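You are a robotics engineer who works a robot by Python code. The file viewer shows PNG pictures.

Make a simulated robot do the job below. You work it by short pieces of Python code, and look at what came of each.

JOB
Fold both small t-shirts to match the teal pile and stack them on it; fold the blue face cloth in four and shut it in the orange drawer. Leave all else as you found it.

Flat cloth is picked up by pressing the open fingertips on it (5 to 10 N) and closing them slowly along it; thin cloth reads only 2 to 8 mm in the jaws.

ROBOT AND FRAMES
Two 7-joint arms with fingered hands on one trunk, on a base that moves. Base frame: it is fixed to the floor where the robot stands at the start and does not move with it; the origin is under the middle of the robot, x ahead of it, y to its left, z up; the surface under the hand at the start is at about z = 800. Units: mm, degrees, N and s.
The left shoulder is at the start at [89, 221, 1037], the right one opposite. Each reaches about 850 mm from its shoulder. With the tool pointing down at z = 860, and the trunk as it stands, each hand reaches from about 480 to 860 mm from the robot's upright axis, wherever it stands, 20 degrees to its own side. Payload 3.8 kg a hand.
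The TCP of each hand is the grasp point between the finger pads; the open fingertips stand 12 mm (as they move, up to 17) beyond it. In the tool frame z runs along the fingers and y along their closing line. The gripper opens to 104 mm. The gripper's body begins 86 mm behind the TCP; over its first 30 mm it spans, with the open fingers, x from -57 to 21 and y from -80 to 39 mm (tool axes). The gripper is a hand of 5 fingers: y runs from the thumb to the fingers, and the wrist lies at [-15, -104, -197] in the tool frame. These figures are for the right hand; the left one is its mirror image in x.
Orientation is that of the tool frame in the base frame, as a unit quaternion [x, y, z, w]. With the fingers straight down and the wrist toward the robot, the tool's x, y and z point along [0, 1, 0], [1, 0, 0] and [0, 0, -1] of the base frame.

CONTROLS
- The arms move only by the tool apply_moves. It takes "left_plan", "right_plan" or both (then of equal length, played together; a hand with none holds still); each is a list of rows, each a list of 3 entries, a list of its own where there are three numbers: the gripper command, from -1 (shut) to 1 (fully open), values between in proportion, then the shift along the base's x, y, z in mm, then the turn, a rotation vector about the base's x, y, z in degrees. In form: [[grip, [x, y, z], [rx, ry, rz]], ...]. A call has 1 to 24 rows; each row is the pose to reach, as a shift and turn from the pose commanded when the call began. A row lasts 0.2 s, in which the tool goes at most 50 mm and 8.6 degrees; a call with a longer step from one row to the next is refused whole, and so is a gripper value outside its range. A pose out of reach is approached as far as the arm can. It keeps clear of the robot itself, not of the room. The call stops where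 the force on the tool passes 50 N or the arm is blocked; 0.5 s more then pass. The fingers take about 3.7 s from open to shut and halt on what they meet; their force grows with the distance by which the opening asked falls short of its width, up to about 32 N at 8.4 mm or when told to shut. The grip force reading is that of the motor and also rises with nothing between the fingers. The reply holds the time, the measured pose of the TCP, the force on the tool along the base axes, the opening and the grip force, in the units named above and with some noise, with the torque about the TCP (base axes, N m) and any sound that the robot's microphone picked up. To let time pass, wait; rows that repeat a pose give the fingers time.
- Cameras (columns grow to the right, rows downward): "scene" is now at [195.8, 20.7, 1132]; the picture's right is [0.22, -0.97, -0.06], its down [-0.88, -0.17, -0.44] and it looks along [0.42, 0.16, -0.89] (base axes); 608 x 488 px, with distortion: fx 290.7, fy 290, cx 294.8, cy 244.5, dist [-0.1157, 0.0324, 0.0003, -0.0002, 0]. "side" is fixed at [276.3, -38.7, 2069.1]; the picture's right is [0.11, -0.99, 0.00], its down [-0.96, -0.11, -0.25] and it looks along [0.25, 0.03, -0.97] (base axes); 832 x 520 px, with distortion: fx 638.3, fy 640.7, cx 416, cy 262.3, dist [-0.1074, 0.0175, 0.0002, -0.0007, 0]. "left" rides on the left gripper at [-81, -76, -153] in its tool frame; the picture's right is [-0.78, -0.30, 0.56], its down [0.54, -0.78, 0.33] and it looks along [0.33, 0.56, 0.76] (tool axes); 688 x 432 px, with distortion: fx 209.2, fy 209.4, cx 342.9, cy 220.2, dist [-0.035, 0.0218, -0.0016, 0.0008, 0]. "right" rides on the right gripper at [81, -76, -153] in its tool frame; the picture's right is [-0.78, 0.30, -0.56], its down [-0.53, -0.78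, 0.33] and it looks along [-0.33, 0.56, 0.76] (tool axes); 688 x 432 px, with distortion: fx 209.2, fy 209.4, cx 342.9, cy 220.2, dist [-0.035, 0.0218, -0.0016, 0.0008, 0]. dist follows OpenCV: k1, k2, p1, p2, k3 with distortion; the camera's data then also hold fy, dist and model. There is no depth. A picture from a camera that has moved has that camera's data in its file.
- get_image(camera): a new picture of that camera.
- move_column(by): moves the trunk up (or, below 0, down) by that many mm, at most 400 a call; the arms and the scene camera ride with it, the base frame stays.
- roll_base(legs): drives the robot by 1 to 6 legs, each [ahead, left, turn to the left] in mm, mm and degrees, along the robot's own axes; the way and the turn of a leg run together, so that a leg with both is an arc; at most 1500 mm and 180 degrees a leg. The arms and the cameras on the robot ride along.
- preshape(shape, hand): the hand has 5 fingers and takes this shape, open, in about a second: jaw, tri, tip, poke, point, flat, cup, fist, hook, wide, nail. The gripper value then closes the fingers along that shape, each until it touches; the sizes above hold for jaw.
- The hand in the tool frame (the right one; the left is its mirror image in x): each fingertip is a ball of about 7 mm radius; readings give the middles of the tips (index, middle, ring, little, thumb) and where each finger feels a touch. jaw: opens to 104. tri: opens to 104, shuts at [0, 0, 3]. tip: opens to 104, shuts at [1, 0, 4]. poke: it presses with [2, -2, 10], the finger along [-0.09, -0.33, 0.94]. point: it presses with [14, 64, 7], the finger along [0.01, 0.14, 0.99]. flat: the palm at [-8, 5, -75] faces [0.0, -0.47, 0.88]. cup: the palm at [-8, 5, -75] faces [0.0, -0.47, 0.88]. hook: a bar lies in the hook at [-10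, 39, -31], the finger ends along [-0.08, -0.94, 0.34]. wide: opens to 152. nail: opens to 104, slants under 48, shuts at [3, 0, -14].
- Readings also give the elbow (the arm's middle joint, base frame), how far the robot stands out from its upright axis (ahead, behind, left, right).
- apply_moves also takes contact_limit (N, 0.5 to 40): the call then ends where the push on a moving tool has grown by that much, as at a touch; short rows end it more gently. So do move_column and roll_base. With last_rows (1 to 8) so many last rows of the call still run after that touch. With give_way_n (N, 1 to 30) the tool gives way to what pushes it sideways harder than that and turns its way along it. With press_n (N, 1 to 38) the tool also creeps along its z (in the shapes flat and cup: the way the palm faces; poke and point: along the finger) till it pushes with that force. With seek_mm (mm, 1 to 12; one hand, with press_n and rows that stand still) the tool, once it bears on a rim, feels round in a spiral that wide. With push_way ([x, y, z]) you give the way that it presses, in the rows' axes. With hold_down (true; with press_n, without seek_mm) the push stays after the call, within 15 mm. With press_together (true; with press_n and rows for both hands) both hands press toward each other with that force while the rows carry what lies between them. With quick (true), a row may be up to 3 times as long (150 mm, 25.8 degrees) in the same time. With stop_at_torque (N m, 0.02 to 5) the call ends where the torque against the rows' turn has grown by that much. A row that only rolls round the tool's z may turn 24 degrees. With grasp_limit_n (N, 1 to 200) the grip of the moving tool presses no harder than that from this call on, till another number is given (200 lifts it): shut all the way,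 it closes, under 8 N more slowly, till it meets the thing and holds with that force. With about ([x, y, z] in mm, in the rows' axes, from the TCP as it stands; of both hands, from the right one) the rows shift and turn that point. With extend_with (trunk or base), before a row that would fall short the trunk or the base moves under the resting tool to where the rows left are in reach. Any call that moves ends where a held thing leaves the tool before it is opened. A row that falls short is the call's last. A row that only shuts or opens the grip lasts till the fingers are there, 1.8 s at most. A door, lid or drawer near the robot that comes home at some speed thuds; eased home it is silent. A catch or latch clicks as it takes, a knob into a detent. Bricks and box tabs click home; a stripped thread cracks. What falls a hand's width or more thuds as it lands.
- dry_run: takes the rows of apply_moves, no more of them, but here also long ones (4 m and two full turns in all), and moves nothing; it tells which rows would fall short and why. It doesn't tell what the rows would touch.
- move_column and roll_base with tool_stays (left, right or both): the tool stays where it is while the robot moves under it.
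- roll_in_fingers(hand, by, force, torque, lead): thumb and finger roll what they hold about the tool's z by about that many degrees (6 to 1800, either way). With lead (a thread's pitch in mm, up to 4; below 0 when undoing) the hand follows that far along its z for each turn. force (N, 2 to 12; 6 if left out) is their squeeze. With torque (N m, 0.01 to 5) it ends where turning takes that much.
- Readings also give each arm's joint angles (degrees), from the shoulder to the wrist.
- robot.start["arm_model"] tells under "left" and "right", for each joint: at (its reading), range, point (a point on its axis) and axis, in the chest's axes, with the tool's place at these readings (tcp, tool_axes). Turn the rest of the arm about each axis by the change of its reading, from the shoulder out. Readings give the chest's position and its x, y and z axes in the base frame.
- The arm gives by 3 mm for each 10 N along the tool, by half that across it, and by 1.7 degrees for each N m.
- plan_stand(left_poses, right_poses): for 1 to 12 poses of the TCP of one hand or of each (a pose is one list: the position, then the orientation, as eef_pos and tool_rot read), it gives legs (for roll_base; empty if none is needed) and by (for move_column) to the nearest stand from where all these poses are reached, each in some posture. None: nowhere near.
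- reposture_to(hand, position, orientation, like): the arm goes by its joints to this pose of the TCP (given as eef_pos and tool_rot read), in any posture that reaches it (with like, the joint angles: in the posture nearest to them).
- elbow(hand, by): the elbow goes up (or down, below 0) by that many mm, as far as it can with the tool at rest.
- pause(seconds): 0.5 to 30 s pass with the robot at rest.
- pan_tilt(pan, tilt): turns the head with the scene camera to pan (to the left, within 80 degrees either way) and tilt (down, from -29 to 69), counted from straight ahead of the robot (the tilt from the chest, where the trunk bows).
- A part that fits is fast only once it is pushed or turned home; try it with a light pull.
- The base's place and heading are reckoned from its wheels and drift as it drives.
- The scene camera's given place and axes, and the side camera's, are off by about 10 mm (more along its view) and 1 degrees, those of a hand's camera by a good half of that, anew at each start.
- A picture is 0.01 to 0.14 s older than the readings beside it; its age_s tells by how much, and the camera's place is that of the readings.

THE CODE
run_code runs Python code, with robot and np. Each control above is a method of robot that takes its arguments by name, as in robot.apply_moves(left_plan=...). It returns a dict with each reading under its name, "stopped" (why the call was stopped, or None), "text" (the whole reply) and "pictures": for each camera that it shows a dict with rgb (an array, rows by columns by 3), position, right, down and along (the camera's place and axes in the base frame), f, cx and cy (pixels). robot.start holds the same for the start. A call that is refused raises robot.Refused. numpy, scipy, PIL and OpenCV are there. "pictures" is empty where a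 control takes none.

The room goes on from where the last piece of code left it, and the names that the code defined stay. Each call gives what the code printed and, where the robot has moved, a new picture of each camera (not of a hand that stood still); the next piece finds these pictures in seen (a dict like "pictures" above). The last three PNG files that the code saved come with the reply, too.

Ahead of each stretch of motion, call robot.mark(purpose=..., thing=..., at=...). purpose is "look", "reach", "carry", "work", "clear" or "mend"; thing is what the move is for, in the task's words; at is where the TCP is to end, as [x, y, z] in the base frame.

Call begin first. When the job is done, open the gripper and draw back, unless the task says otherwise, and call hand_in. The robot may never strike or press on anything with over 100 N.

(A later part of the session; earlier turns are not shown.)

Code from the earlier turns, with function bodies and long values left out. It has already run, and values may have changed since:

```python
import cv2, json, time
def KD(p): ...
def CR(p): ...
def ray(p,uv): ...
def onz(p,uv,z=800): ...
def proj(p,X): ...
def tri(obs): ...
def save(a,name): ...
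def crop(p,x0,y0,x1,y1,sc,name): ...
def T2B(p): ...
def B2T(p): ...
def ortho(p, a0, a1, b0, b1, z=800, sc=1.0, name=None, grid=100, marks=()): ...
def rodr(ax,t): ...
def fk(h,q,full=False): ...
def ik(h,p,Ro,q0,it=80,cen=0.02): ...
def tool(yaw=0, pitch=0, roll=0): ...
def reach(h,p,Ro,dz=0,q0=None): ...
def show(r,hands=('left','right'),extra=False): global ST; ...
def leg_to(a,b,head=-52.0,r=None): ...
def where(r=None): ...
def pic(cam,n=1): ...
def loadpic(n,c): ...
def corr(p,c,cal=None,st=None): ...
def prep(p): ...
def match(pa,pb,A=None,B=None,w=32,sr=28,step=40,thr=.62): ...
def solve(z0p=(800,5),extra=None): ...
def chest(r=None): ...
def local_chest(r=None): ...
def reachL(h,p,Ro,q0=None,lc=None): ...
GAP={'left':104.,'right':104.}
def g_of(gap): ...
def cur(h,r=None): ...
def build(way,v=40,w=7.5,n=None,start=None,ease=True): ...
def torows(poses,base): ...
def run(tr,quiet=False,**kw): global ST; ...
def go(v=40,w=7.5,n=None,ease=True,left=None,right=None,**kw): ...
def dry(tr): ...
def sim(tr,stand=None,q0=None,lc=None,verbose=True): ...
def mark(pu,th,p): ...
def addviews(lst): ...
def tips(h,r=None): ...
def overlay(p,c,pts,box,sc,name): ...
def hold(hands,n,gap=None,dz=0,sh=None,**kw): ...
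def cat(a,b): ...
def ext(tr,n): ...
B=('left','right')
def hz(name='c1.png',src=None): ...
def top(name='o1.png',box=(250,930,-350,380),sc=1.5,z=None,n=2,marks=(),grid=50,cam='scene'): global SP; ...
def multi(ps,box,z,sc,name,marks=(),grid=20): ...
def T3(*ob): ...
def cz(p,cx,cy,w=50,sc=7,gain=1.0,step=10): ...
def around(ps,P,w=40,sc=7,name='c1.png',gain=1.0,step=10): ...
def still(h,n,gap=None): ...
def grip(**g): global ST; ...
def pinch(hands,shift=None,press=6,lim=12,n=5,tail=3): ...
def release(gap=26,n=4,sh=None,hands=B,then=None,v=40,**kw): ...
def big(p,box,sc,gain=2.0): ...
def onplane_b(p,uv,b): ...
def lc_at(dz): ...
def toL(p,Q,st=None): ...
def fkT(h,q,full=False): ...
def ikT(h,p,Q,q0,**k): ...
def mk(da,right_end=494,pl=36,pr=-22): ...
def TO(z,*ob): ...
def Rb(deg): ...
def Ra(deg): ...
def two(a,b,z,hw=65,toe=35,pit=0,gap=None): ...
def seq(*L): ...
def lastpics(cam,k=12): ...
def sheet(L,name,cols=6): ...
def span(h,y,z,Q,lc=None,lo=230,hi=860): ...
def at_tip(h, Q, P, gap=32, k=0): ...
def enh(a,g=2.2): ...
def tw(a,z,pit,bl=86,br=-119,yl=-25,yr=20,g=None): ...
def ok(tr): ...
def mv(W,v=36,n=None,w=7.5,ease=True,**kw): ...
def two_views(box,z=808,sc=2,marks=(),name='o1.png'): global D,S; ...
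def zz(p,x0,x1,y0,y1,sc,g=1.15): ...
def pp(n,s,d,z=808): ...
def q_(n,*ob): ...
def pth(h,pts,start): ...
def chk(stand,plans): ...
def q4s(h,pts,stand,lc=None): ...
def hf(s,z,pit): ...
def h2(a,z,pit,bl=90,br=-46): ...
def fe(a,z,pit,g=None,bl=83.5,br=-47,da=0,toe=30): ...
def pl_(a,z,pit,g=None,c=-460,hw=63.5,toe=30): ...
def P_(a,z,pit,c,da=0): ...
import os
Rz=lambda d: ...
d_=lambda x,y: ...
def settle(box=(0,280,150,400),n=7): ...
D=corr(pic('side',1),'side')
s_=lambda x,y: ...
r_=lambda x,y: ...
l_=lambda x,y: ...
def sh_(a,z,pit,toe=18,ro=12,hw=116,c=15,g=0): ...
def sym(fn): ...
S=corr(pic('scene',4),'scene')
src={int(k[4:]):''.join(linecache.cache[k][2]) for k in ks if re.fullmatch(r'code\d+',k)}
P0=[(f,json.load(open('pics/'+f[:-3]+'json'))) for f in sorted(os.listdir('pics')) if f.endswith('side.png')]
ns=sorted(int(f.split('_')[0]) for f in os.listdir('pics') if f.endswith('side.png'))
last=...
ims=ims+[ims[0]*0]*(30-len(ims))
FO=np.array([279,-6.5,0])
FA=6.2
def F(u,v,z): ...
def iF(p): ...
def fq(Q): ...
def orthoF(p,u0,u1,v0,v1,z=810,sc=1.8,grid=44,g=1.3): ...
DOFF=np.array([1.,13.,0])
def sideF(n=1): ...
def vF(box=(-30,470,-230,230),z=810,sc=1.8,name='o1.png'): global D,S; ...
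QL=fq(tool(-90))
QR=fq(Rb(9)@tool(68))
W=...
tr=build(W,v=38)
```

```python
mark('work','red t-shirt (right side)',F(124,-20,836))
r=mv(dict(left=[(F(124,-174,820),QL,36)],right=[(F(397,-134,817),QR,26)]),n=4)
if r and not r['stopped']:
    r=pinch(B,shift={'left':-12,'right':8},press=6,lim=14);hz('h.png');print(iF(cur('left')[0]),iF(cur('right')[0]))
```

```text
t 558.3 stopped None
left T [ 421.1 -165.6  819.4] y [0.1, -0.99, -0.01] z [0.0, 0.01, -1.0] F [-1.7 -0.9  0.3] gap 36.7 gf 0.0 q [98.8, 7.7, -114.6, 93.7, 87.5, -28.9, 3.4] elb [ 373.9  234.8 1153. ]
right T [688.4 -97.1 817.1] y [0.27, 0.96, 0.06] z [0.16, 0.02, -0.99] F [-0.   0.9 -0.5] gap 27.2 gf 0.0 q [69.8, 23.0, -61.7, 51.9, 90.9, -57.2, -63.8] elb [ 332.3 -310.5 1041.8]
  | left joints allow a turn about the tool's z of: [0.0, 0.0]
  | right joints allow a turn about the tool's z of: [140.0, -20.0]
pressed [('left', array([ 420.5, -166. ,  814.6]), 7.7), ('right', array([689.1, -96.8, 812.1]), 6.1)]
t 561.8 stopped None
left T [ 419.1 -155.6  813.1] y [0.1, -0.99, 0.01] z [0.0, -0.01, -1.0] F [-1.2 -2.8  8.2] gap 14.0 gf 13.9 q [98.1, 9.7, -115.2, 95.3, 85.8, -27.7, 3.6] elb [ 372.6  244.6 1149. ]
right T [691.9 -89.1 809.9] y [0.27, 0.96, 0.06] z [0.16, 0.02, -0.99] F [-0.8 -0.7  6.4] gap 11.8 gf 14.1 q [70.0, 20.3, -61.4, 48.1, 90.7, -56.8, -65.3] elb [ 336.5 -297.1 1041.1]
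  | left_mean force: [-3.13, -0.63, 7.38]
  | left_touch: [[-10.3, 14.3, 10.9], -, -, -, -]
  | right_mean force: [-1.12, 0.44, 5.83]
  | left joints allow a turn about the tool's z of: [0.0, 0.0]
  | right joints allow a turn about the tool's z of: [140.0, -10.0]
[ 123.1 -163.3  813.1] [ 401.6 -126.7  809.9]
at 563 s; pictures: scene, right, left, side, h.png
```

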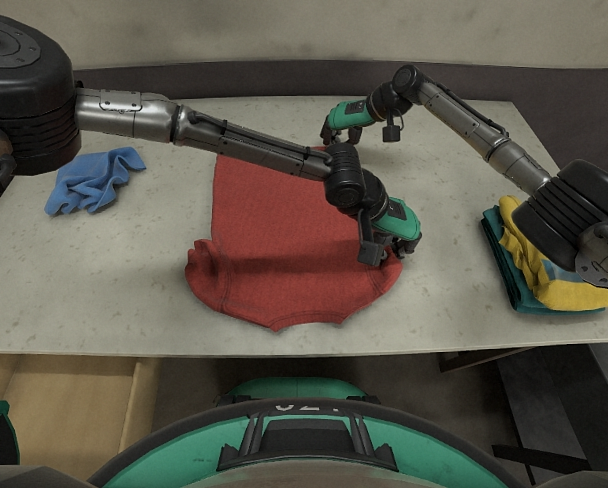

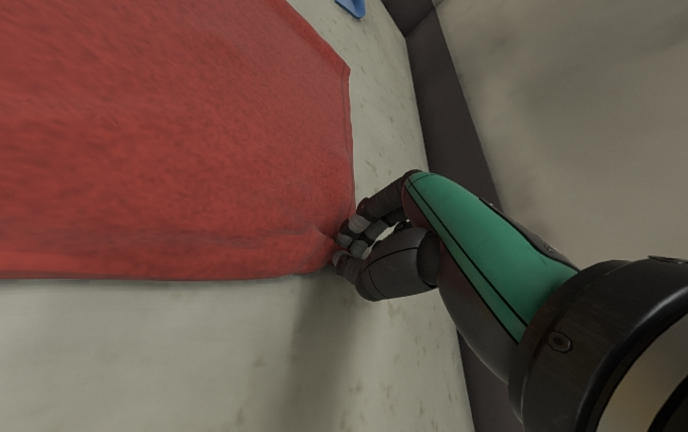

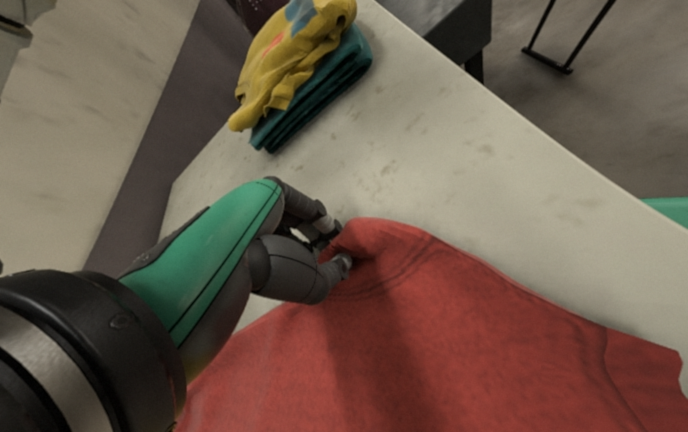

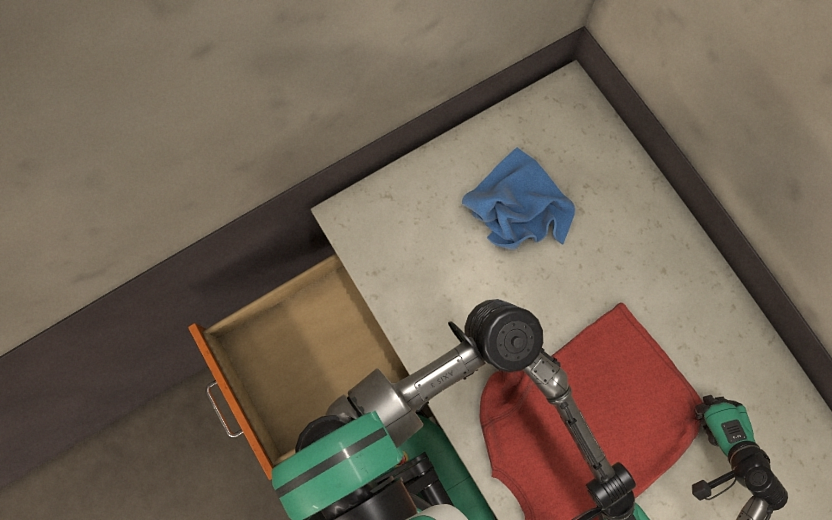

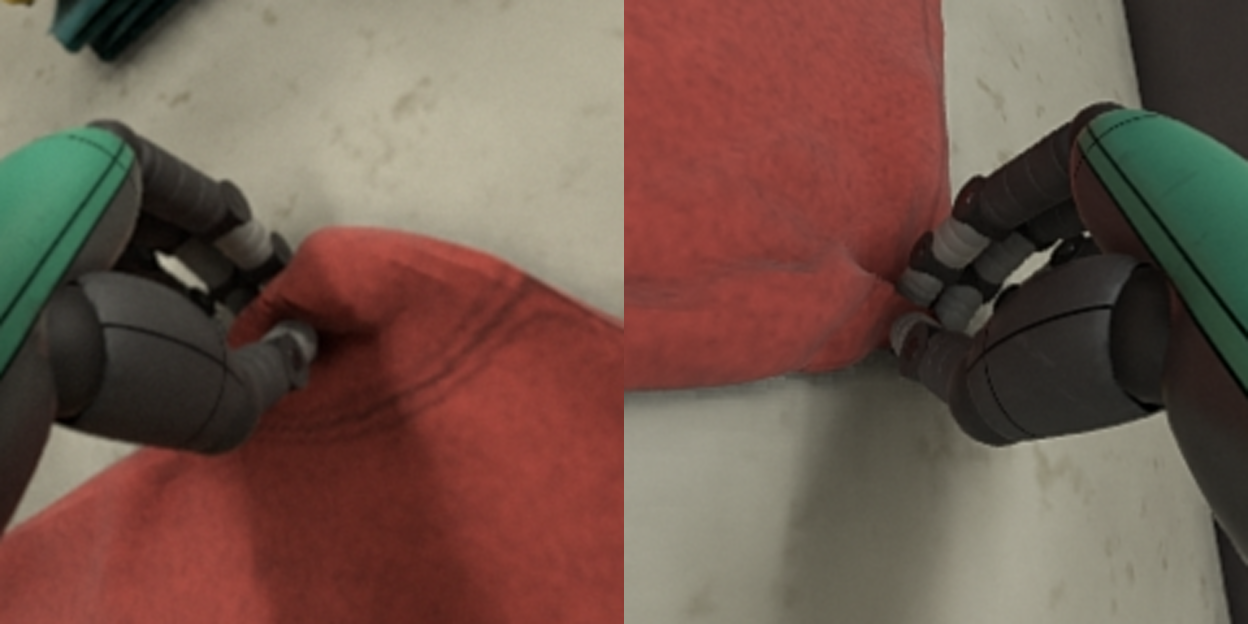

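```python
QL0=tool(-90);QR0=Rb(12)@tool(68)
r=mv(dict(left=[(F(122,-160,830),fq(Ra(-2)@QL0)),(F(121,-136,866),fq(Ra(-8)@QL0)),(F(120,-88,884),fq(Ra(-18)@QL0)),(F(119,-36,845),fq(Ra(-32)@QL0))],
          right=[(F(404,-126,824),fq(QR0)),(F(405,-122,836),fq(Ra(-6)@QR0)),(F(406,-106,846),fq(Ra(-16)@QR0)),(F(406,-74,831),fq(Ra(-32)@QR0))]),v=18)
vF(box=(-30,470,-180,230),z=812)
```

```text
t 566.6 stopped None
left T [401.5 -28.  841. ] y [0.09, -0.85, 0.52] z [0.05, -0.52, -0.85] F [-1.2 -0.4 -0.1] gap 9.5 gf 14.0 q [63.1, 53.9, -87.9, 116.2, 122.7, -19.2, -68.3] elb [ 243.1  441.1 1047. ]
right T [690.4 -36.5 827. ] y [0.28, 0.86, -0.43] z [0.26, -0.5, -0.83] F [-0.2  0.2 -0.4] gap 3.4 gf 6.5 q [80.6, 6.9, -79.7, 49.6, 62.0, -64.2, -39.9] elb [ 362.  -227.  1077.2]
  | left joints allow a turn about the tool's z of: [180.0, -10.0]
  | right joints allow a turn about the tool's z of: [120.0, -20.0]
at 567 s; pictures: scene, right, left, side, o1.png
```

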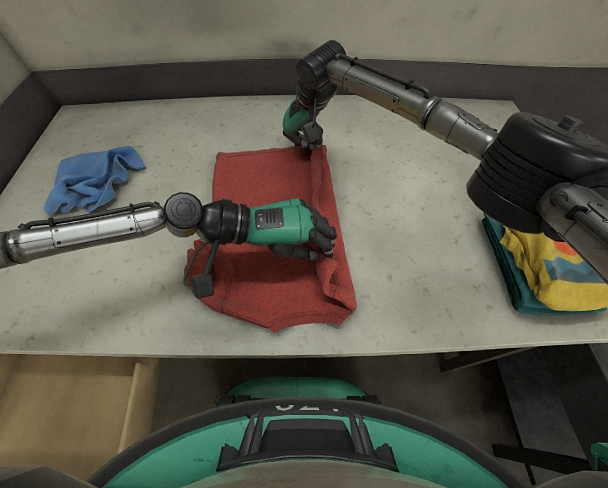

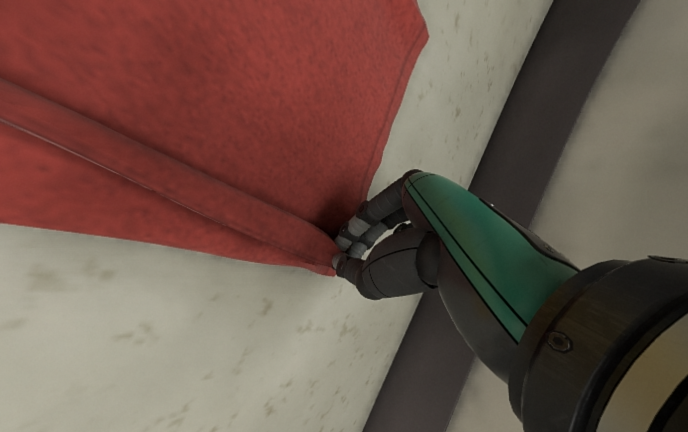

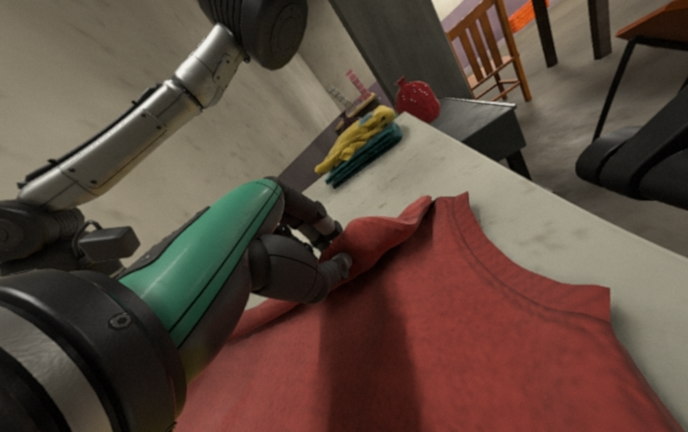

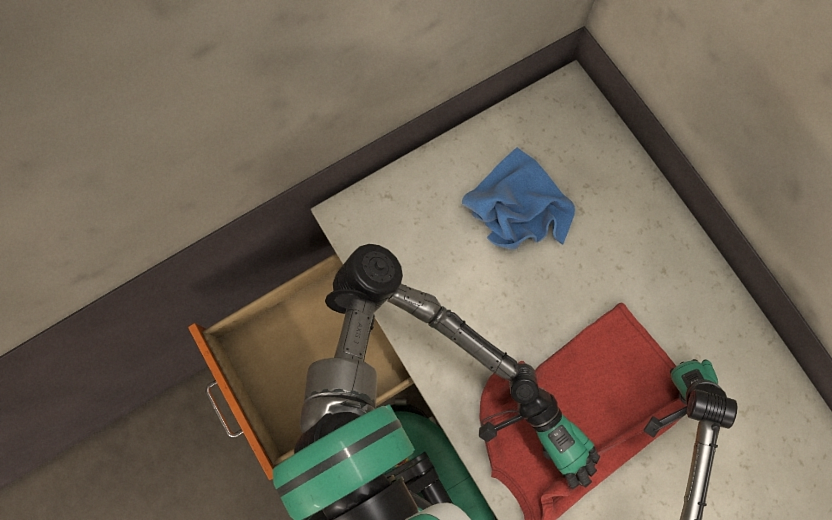

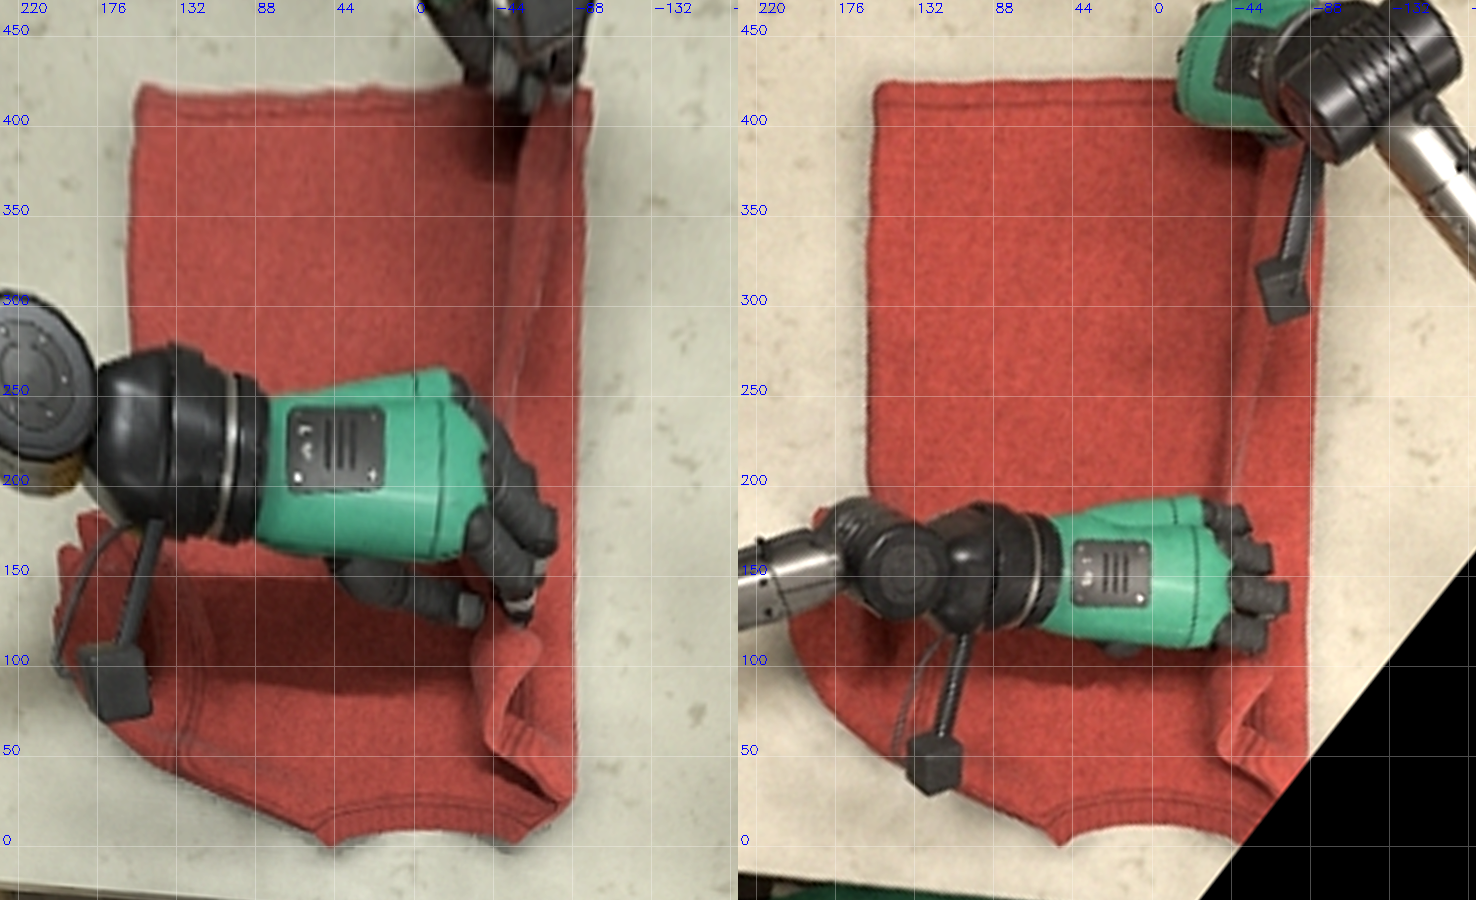

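```python
a=build(dict(left=[(F(118,-30,836),fq(Ra(-32)@QL0))],right=[(F(406,-57,825),fq(Ra(-28)@QR0))]),n=3,ease=False)
b={h:[] for h in B}
for i in range(4):
    k=(i+1)/4
    b['left'].append((F(118,-30+8*k,836),fq(Ra(-32+8*k)@QL0),21*k));b['right'].append((F(405,-57+7*k,825+1*k),fq(Ra(-28+14*k)@QR0),22*k))
GAPo=dict(GAP);GAP.update(left=21,right=22)
c=build(dict(left=[(F(117,5,834),fq(Ra(-12)@QL0),22),(F(117,42,832),fq(Ra(-2)@QL0),24)],right=[(F(404,-28,826),fq(Ra(0)@QR0),24),(F(403,0,826),fq(Ra(6)@QR0),26)]),v=13,start={h:b[h][-1][:2] for h in B})
GAP.update(left=24,right=26)
d=build(dict(left=[(F(130,70,875),fq(QL0),26),(F(300,190,905),fq(tool(-75)),28)],right=[(F(392,0,866),fq(QR0),28),(F(300,-150,915),fq(tool(80)),32)]),v=36,start={h:c[h][-1][:2] for h in B});GAP.update(GAPo)
tr=cat(cat(a,b),cat(c,d));sim(tr);print(len(tr['left']))
if ok(tr):
    mark('clear','red t-shirt',F(300,190,905));r=run(tr);vF(box=(-30,470,-180,260),z=812)
```

```text
left bad [] of 22 elbow min 949 margin 18 q [ 57.  55. -46.  94.  93. -72. -42.]
right bad [] of 22 elbow min 1025 margin 29 q [ 72.  37. -57.  77.  96. -79. -55.]
22
t 571.5 stopped None
left T [556.9 214.8 905.4] y [0.36, -0.93, 0.01] z [-0.0, -0.01, -1.0] F [-1.6 -0.5  0. ] gap 28.0 gf 0.1 q [102.7, 61.5, -105.6, 94.0, 120.0, -51.2, -49.2] elb [ 245.7  465.4 1164. ]
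right T [ 594.1 -123.3  915. ] y [0.06, 1.0, -0.0] z [0.01, -0.0, -1.0] F [ 0.1  0.7 -0.5] gap 32.2 gf 0.0 q [73.2, 37.4, -59.4, 76.7, 97.3, -77.7, -55.4] elb [ 310.6 -377.2 1069.1]
  | left joints allow a turn about the tool's z of: [130.0, -200.0]
  | right joints allow a turn about the tool's z of: [230.0, -70.0]
at 571 s; pictures: scene, right, left, side, o1.png
```

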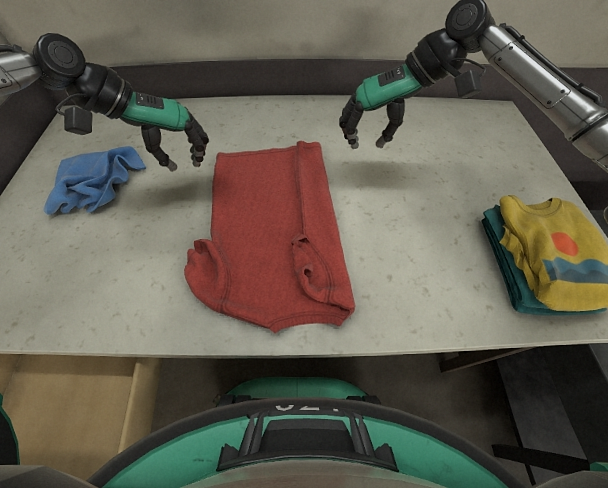

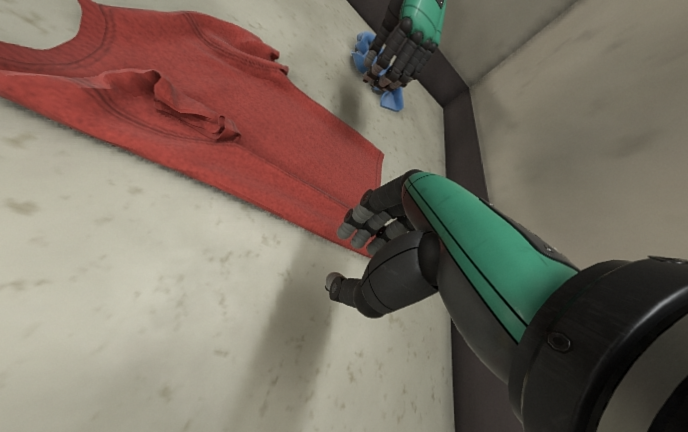

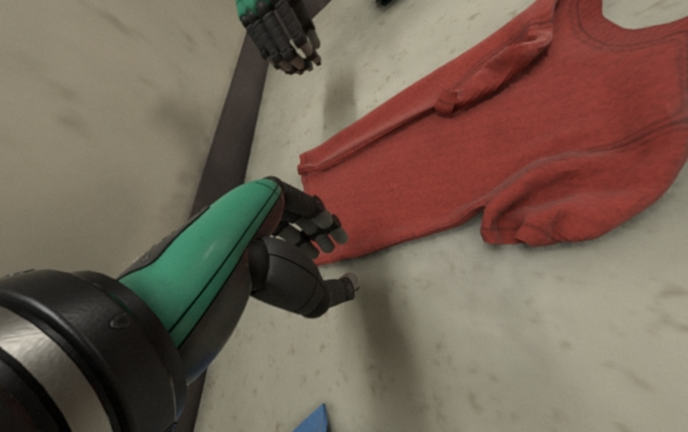

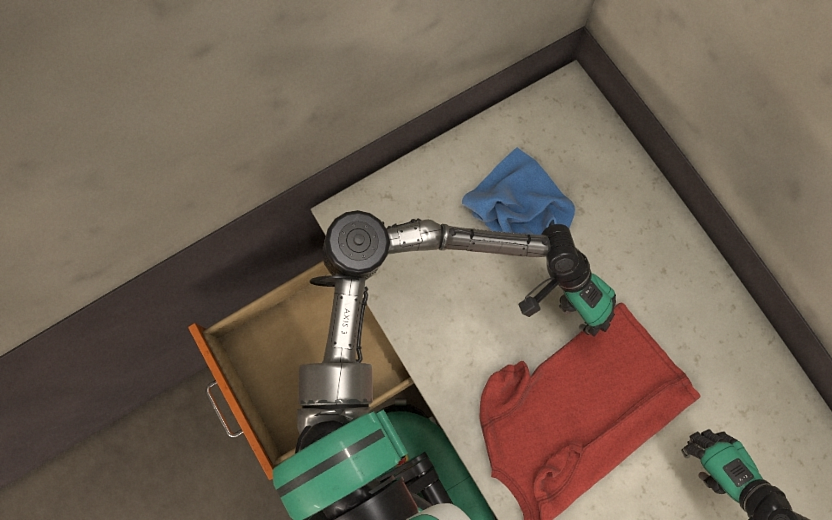

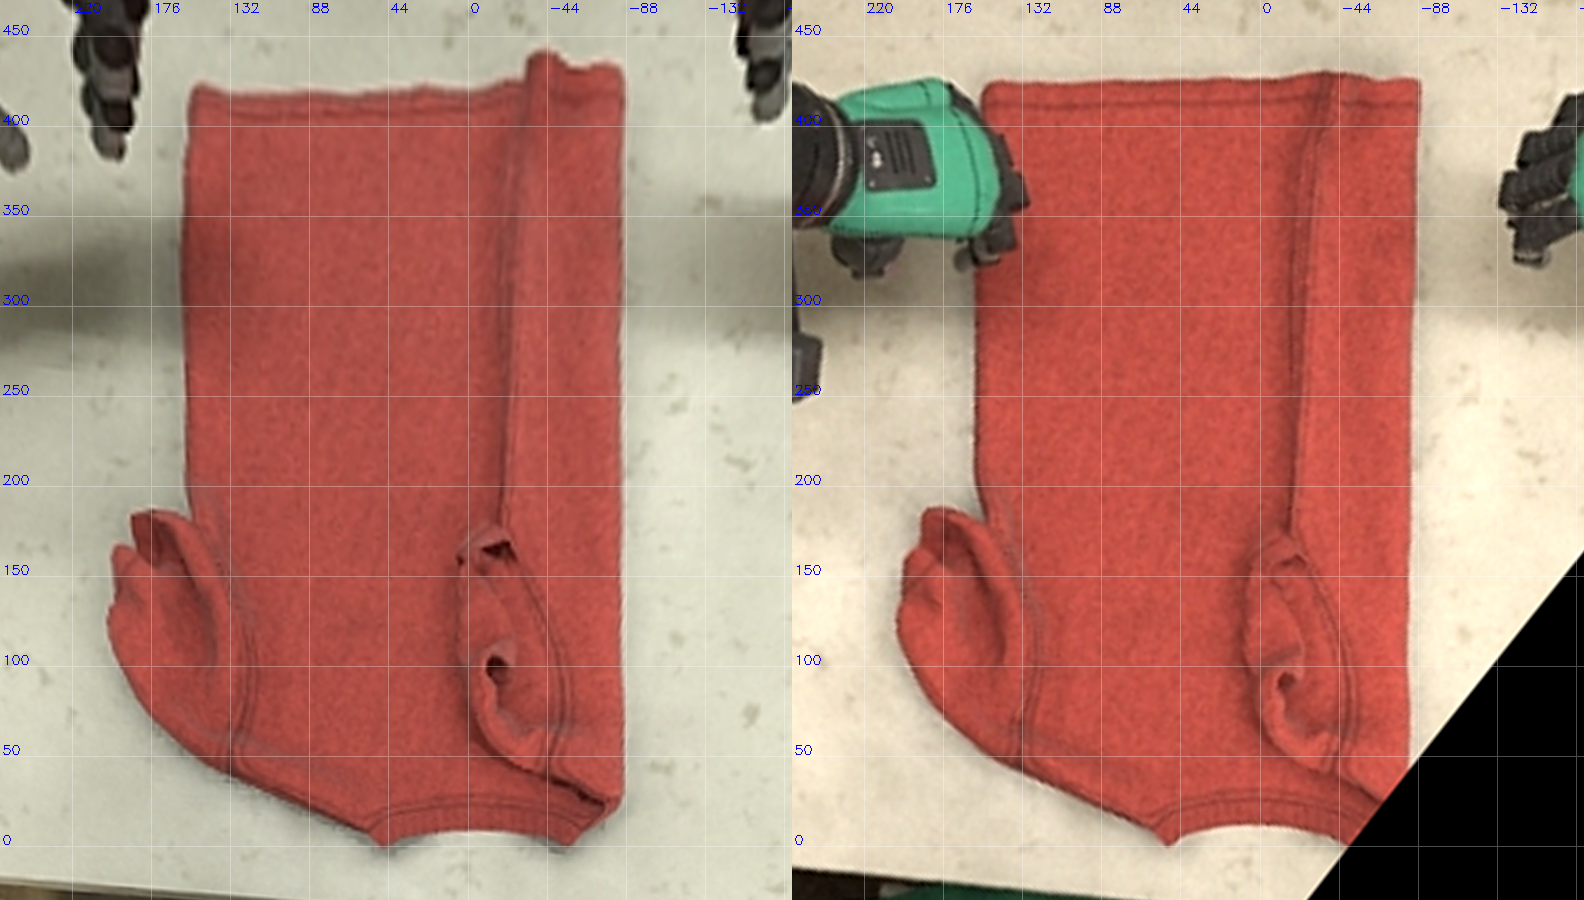

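```python
Lp=corr(pic('left',3),'left');Rp=corr(pic('right',3),'right');S=corr(pic('scene',4),'scene')
save(zz(Rp,60,260,40,170,6,1.6),'h.png')
save(np.hstack([orthoF(p,20,210,-80,50,z=828,sc=3.4,grid=20,g=1.5) for p in (Lp,Rp,S,D)]),'o1.png')
save(zz(Lp,420,688,0,260,4,1.5),'s.png')
```

```text
at 571 s; pictures: h.png, o1.png, s.png
```

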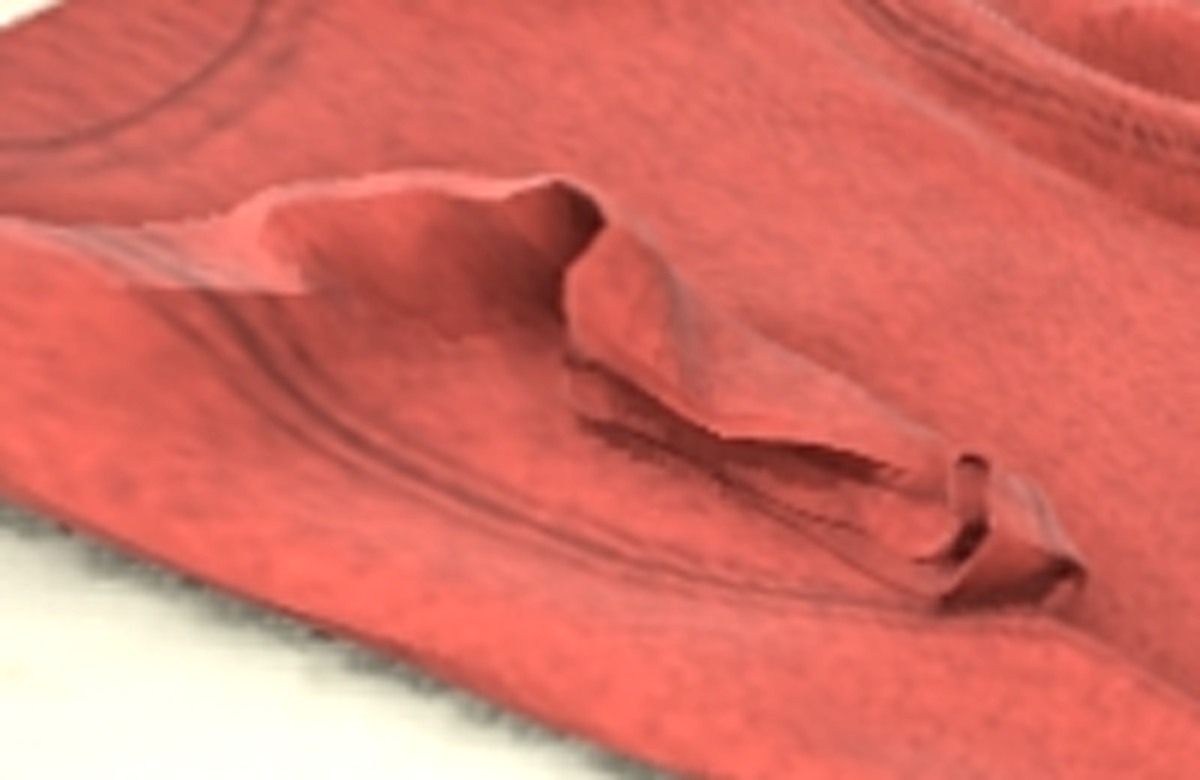

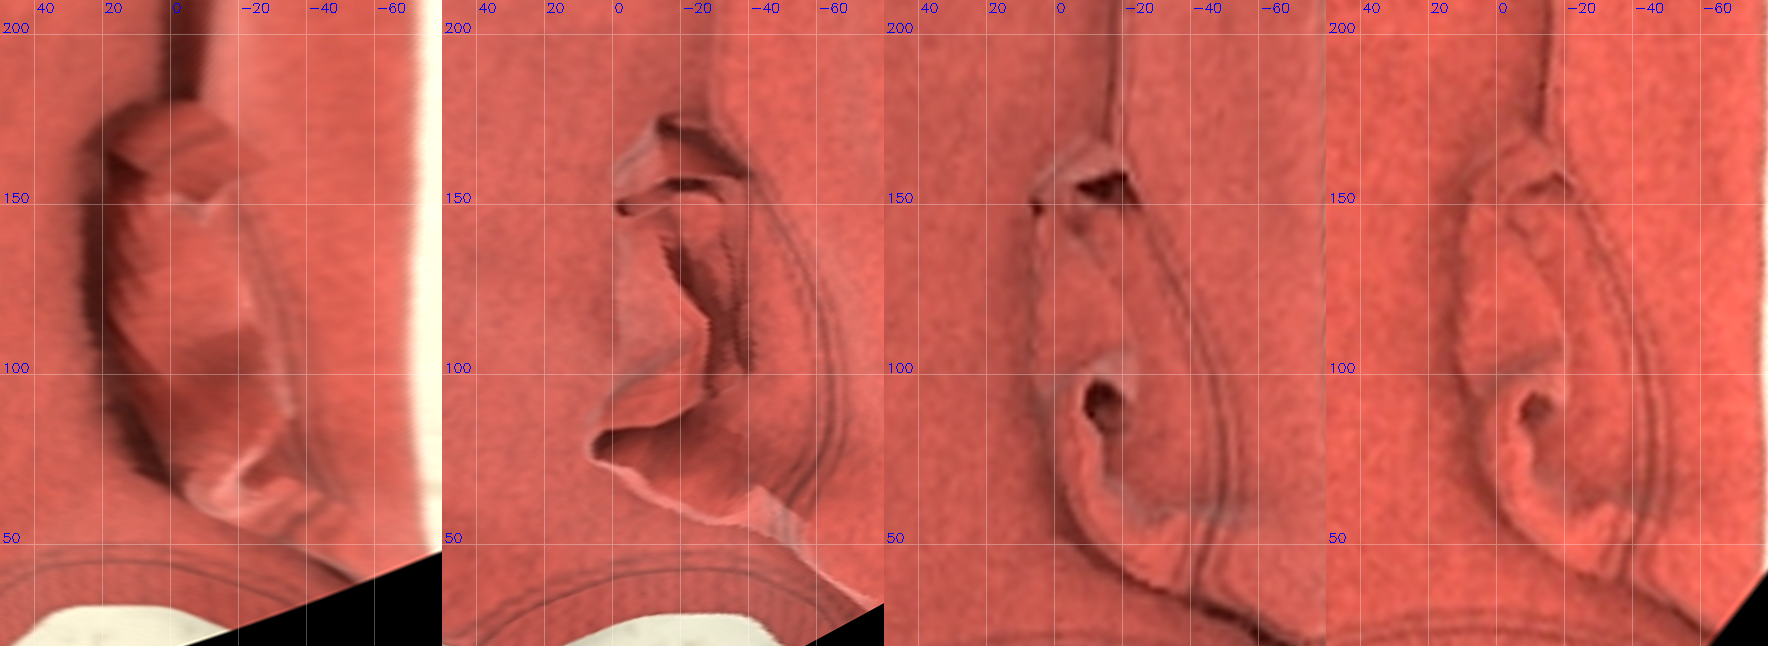

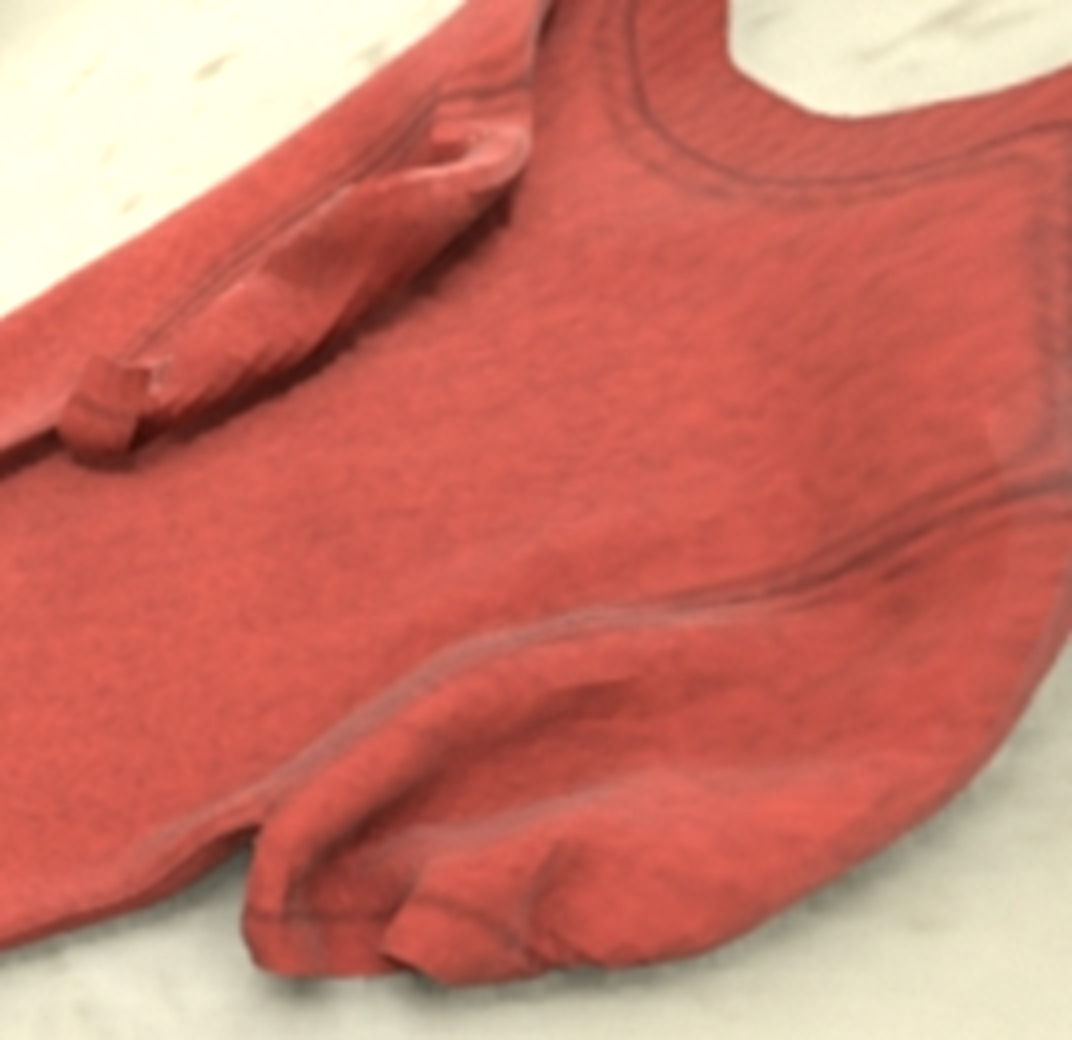

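```python
QT=fq(tool(86,26));QLh=fq(Rb(9)@tool(-68))
t_=lambda u,v,z:at_tip('right',QT,F(u,v,z),56,4)
a=build(dict(right=[(t_(110,-75,880),QT,54),(t_(86,-56,842),QT,56),(t_(84,-50,825),QT,56)],left=[(F(345,175,885),fq(Rb(5)@tool(-72)),27),(F(390,152,862),QLh,26),(F(398,146,856),QLh,26)]),v=34)
GAPo=dict(GAP);GAP.update(right=56,left=26)
b=build(dict(right=[(t_(90,-5,824),),(t_(102,58,820),)]),v=14,start={'right':a['right'][-1][:2]});GAP.update(GAPo)
tr=dict(right=a['right']+b['right'],left=a['left']+[a['left'][-1]]*len(b['right']));sim(tr)
if ok(tr):
    mark('work','red t-shirt (right sleeve)',t_(102,58,820));r=run(tr);vF(box=(-30,300,-140,260),z=815,sc=2)
```

```text
right bad [] of 20 elbow min 920 margin 22 q [ 30.  30. -50. 114.  78. -53. -46.]
left bad [] of 20 elbow min 1042 margin 49 q [ 64.  42. -56.  76.  84. -57. -44.]
t 575.8 stopped None
right T [373.1  93.6 838.5] y [-0.04, 0.9, 0.44] z [-0.02, 0.44, -0.9] F [-0.4  1.3 -0.5] gap 55.2 gf 0.1 q [44.7, 37.5, -66.3, 113.5, 87.3, -40.3, -44.4] elb [ 239.5 -375.8  967. ]
left T [658.6 181.7 855.2] y [0.47, -0.88, 0.06] z [0.16, 0.02, -0.99] F [-1.5 -0.8 -0.2] gap 26.0 gf 0.2 q [95.3, 45.5, -105.6, 76.2, 115.8, -36.2, -48.1] elb [ 305.8  410.9 1140.9]
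  | left joints allow a turn about the tool's z of: [60.0, -10.0]
  | right joints allow a turn about the tool's z of: [130.0, -170.0]
at 576 s; pictures: scene, right, left, side, o1.png
```

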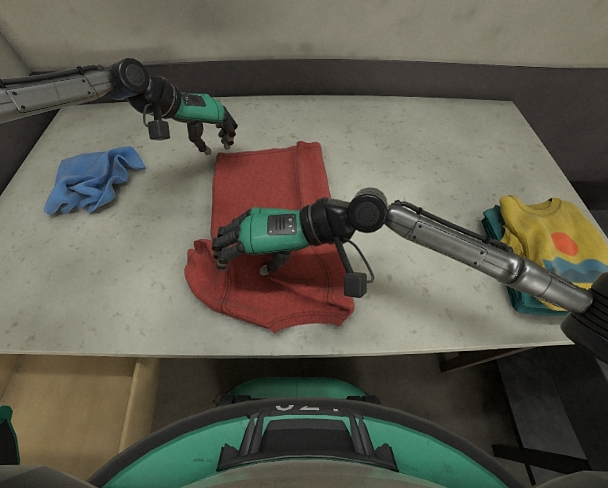

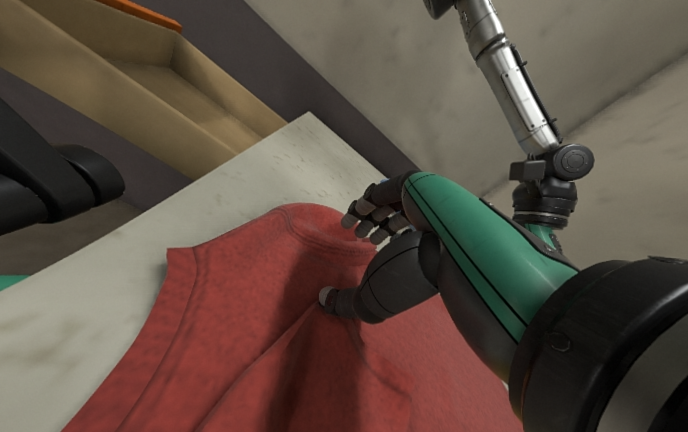

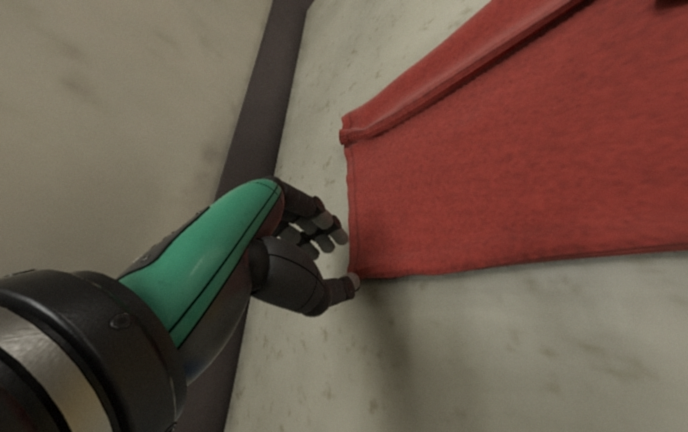

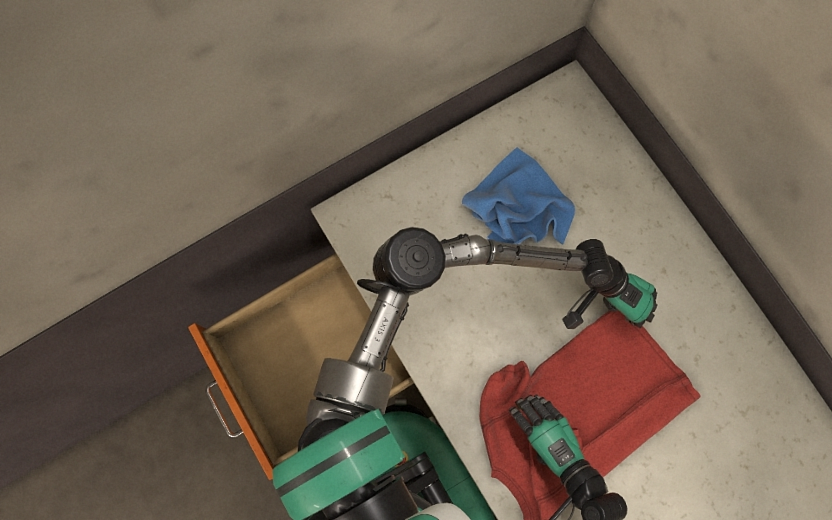

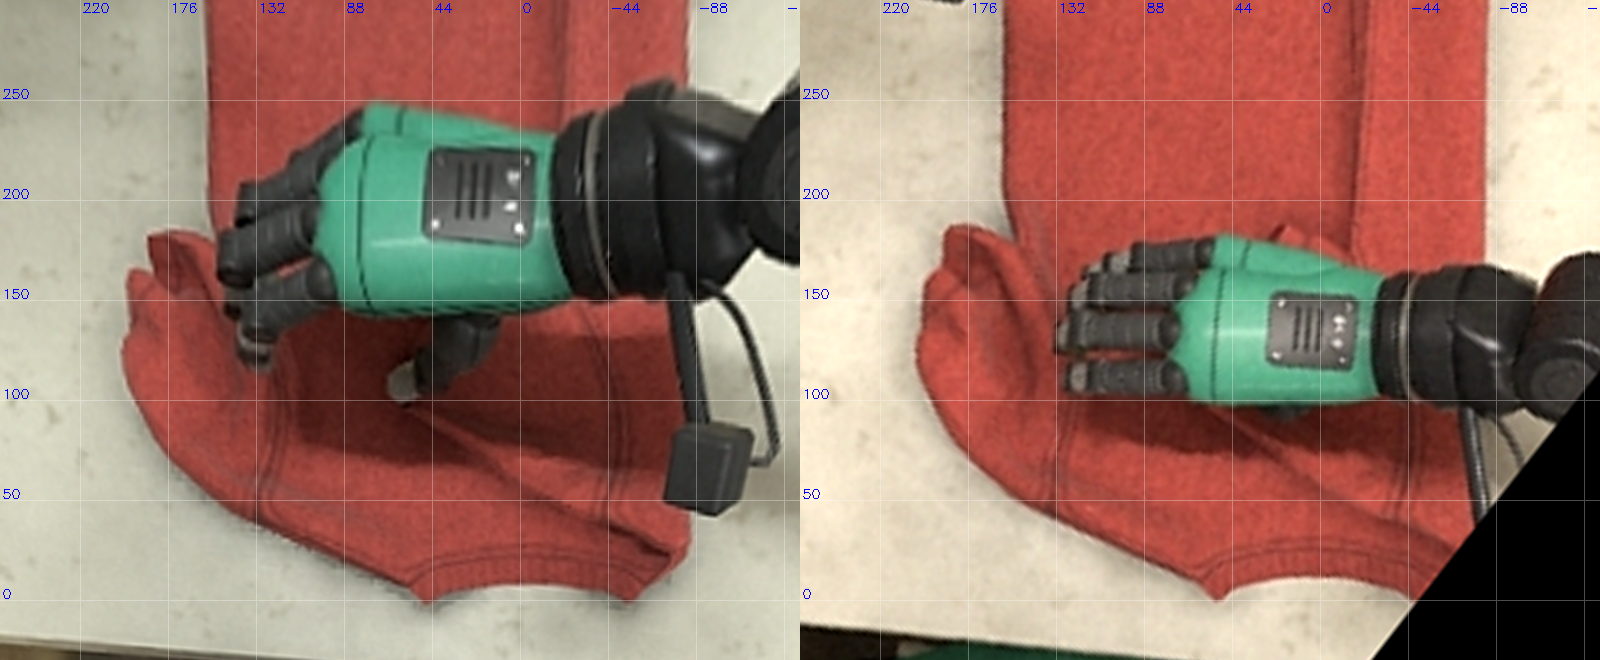

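```python
QRs=fq(tool(90))
W=dict(right=[(F(112,118,858),fq(tool(88,16)),48),(F(138,186,856),QRs,36),(F(140,191,822),QRs,35)],left=[(F(398,143,850),QLh,26),(F(399,139,838),QLh,26),(F(399,137,817),QLh,26)])
tr=build(W,v=28);sim(tr)
mark('reach','red t-shirt (left side)',F(140,191,815))
if ok(tr): r=run(tr);hz('h.png');print([iF(t) for t in tips('left')],[iF(t) for t in tips('right')])
```

```text
right bad [] of 6 elbow min 967 margin 28 q [ 64.   5. -78.  88.  69. -62. -22.]
left bad [] of 6 elbow min 1025 margin 60 q [ 61.  38. -56.  72.  82. -54. -47.]
t 577.6 stopped None
right T [397.2 198.4 821.7] y [-0.1, 0.99, 0.0] z [-0.0, 0.0, -1.0] F [-0.3  0.5 -0.6] gap 35.3 gf 0.0 q [63.7, 5.4, -77.8, 88.4, 68.7, -61.3, -21.2] elb [ 326.6 -218.5  999.8]
left T [660.9 172.6 817.4] y [0.46, -0.88, 0.06] z [0.16, 0.02, -0.99] F [-1.4 -0.5 -0.3] gap 26.3 gf 0.1 q [89.9, 42.4, -103.9, 72.0, 116.1, -34.0, -51.4] elb [ 312.2  398.2 1120.1]
  | left joints allow a turn about the tool's z of: [50.0, -10.0]
  | right joints allow a turn about the tool's z of: [110.0, -70.0]
[array([402.5, 115.7, 814. ]), array([417.8, 120.9, 816.1]), array([431.9, 128.7, 822.1]), array([444.3, 132.4, 836.9]), array([391.5, 156.7, 813.5])] [array([135. , 215.9, 817.4]), array([150.6, 216. , 817.9]), array([167.2, 215.8, 821.4]), array([182.4, 218.3, 832.9]), array([139.3, 166.7, 818.2])]
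at 578 s; pictures: scene, right, left, side, h.png
```

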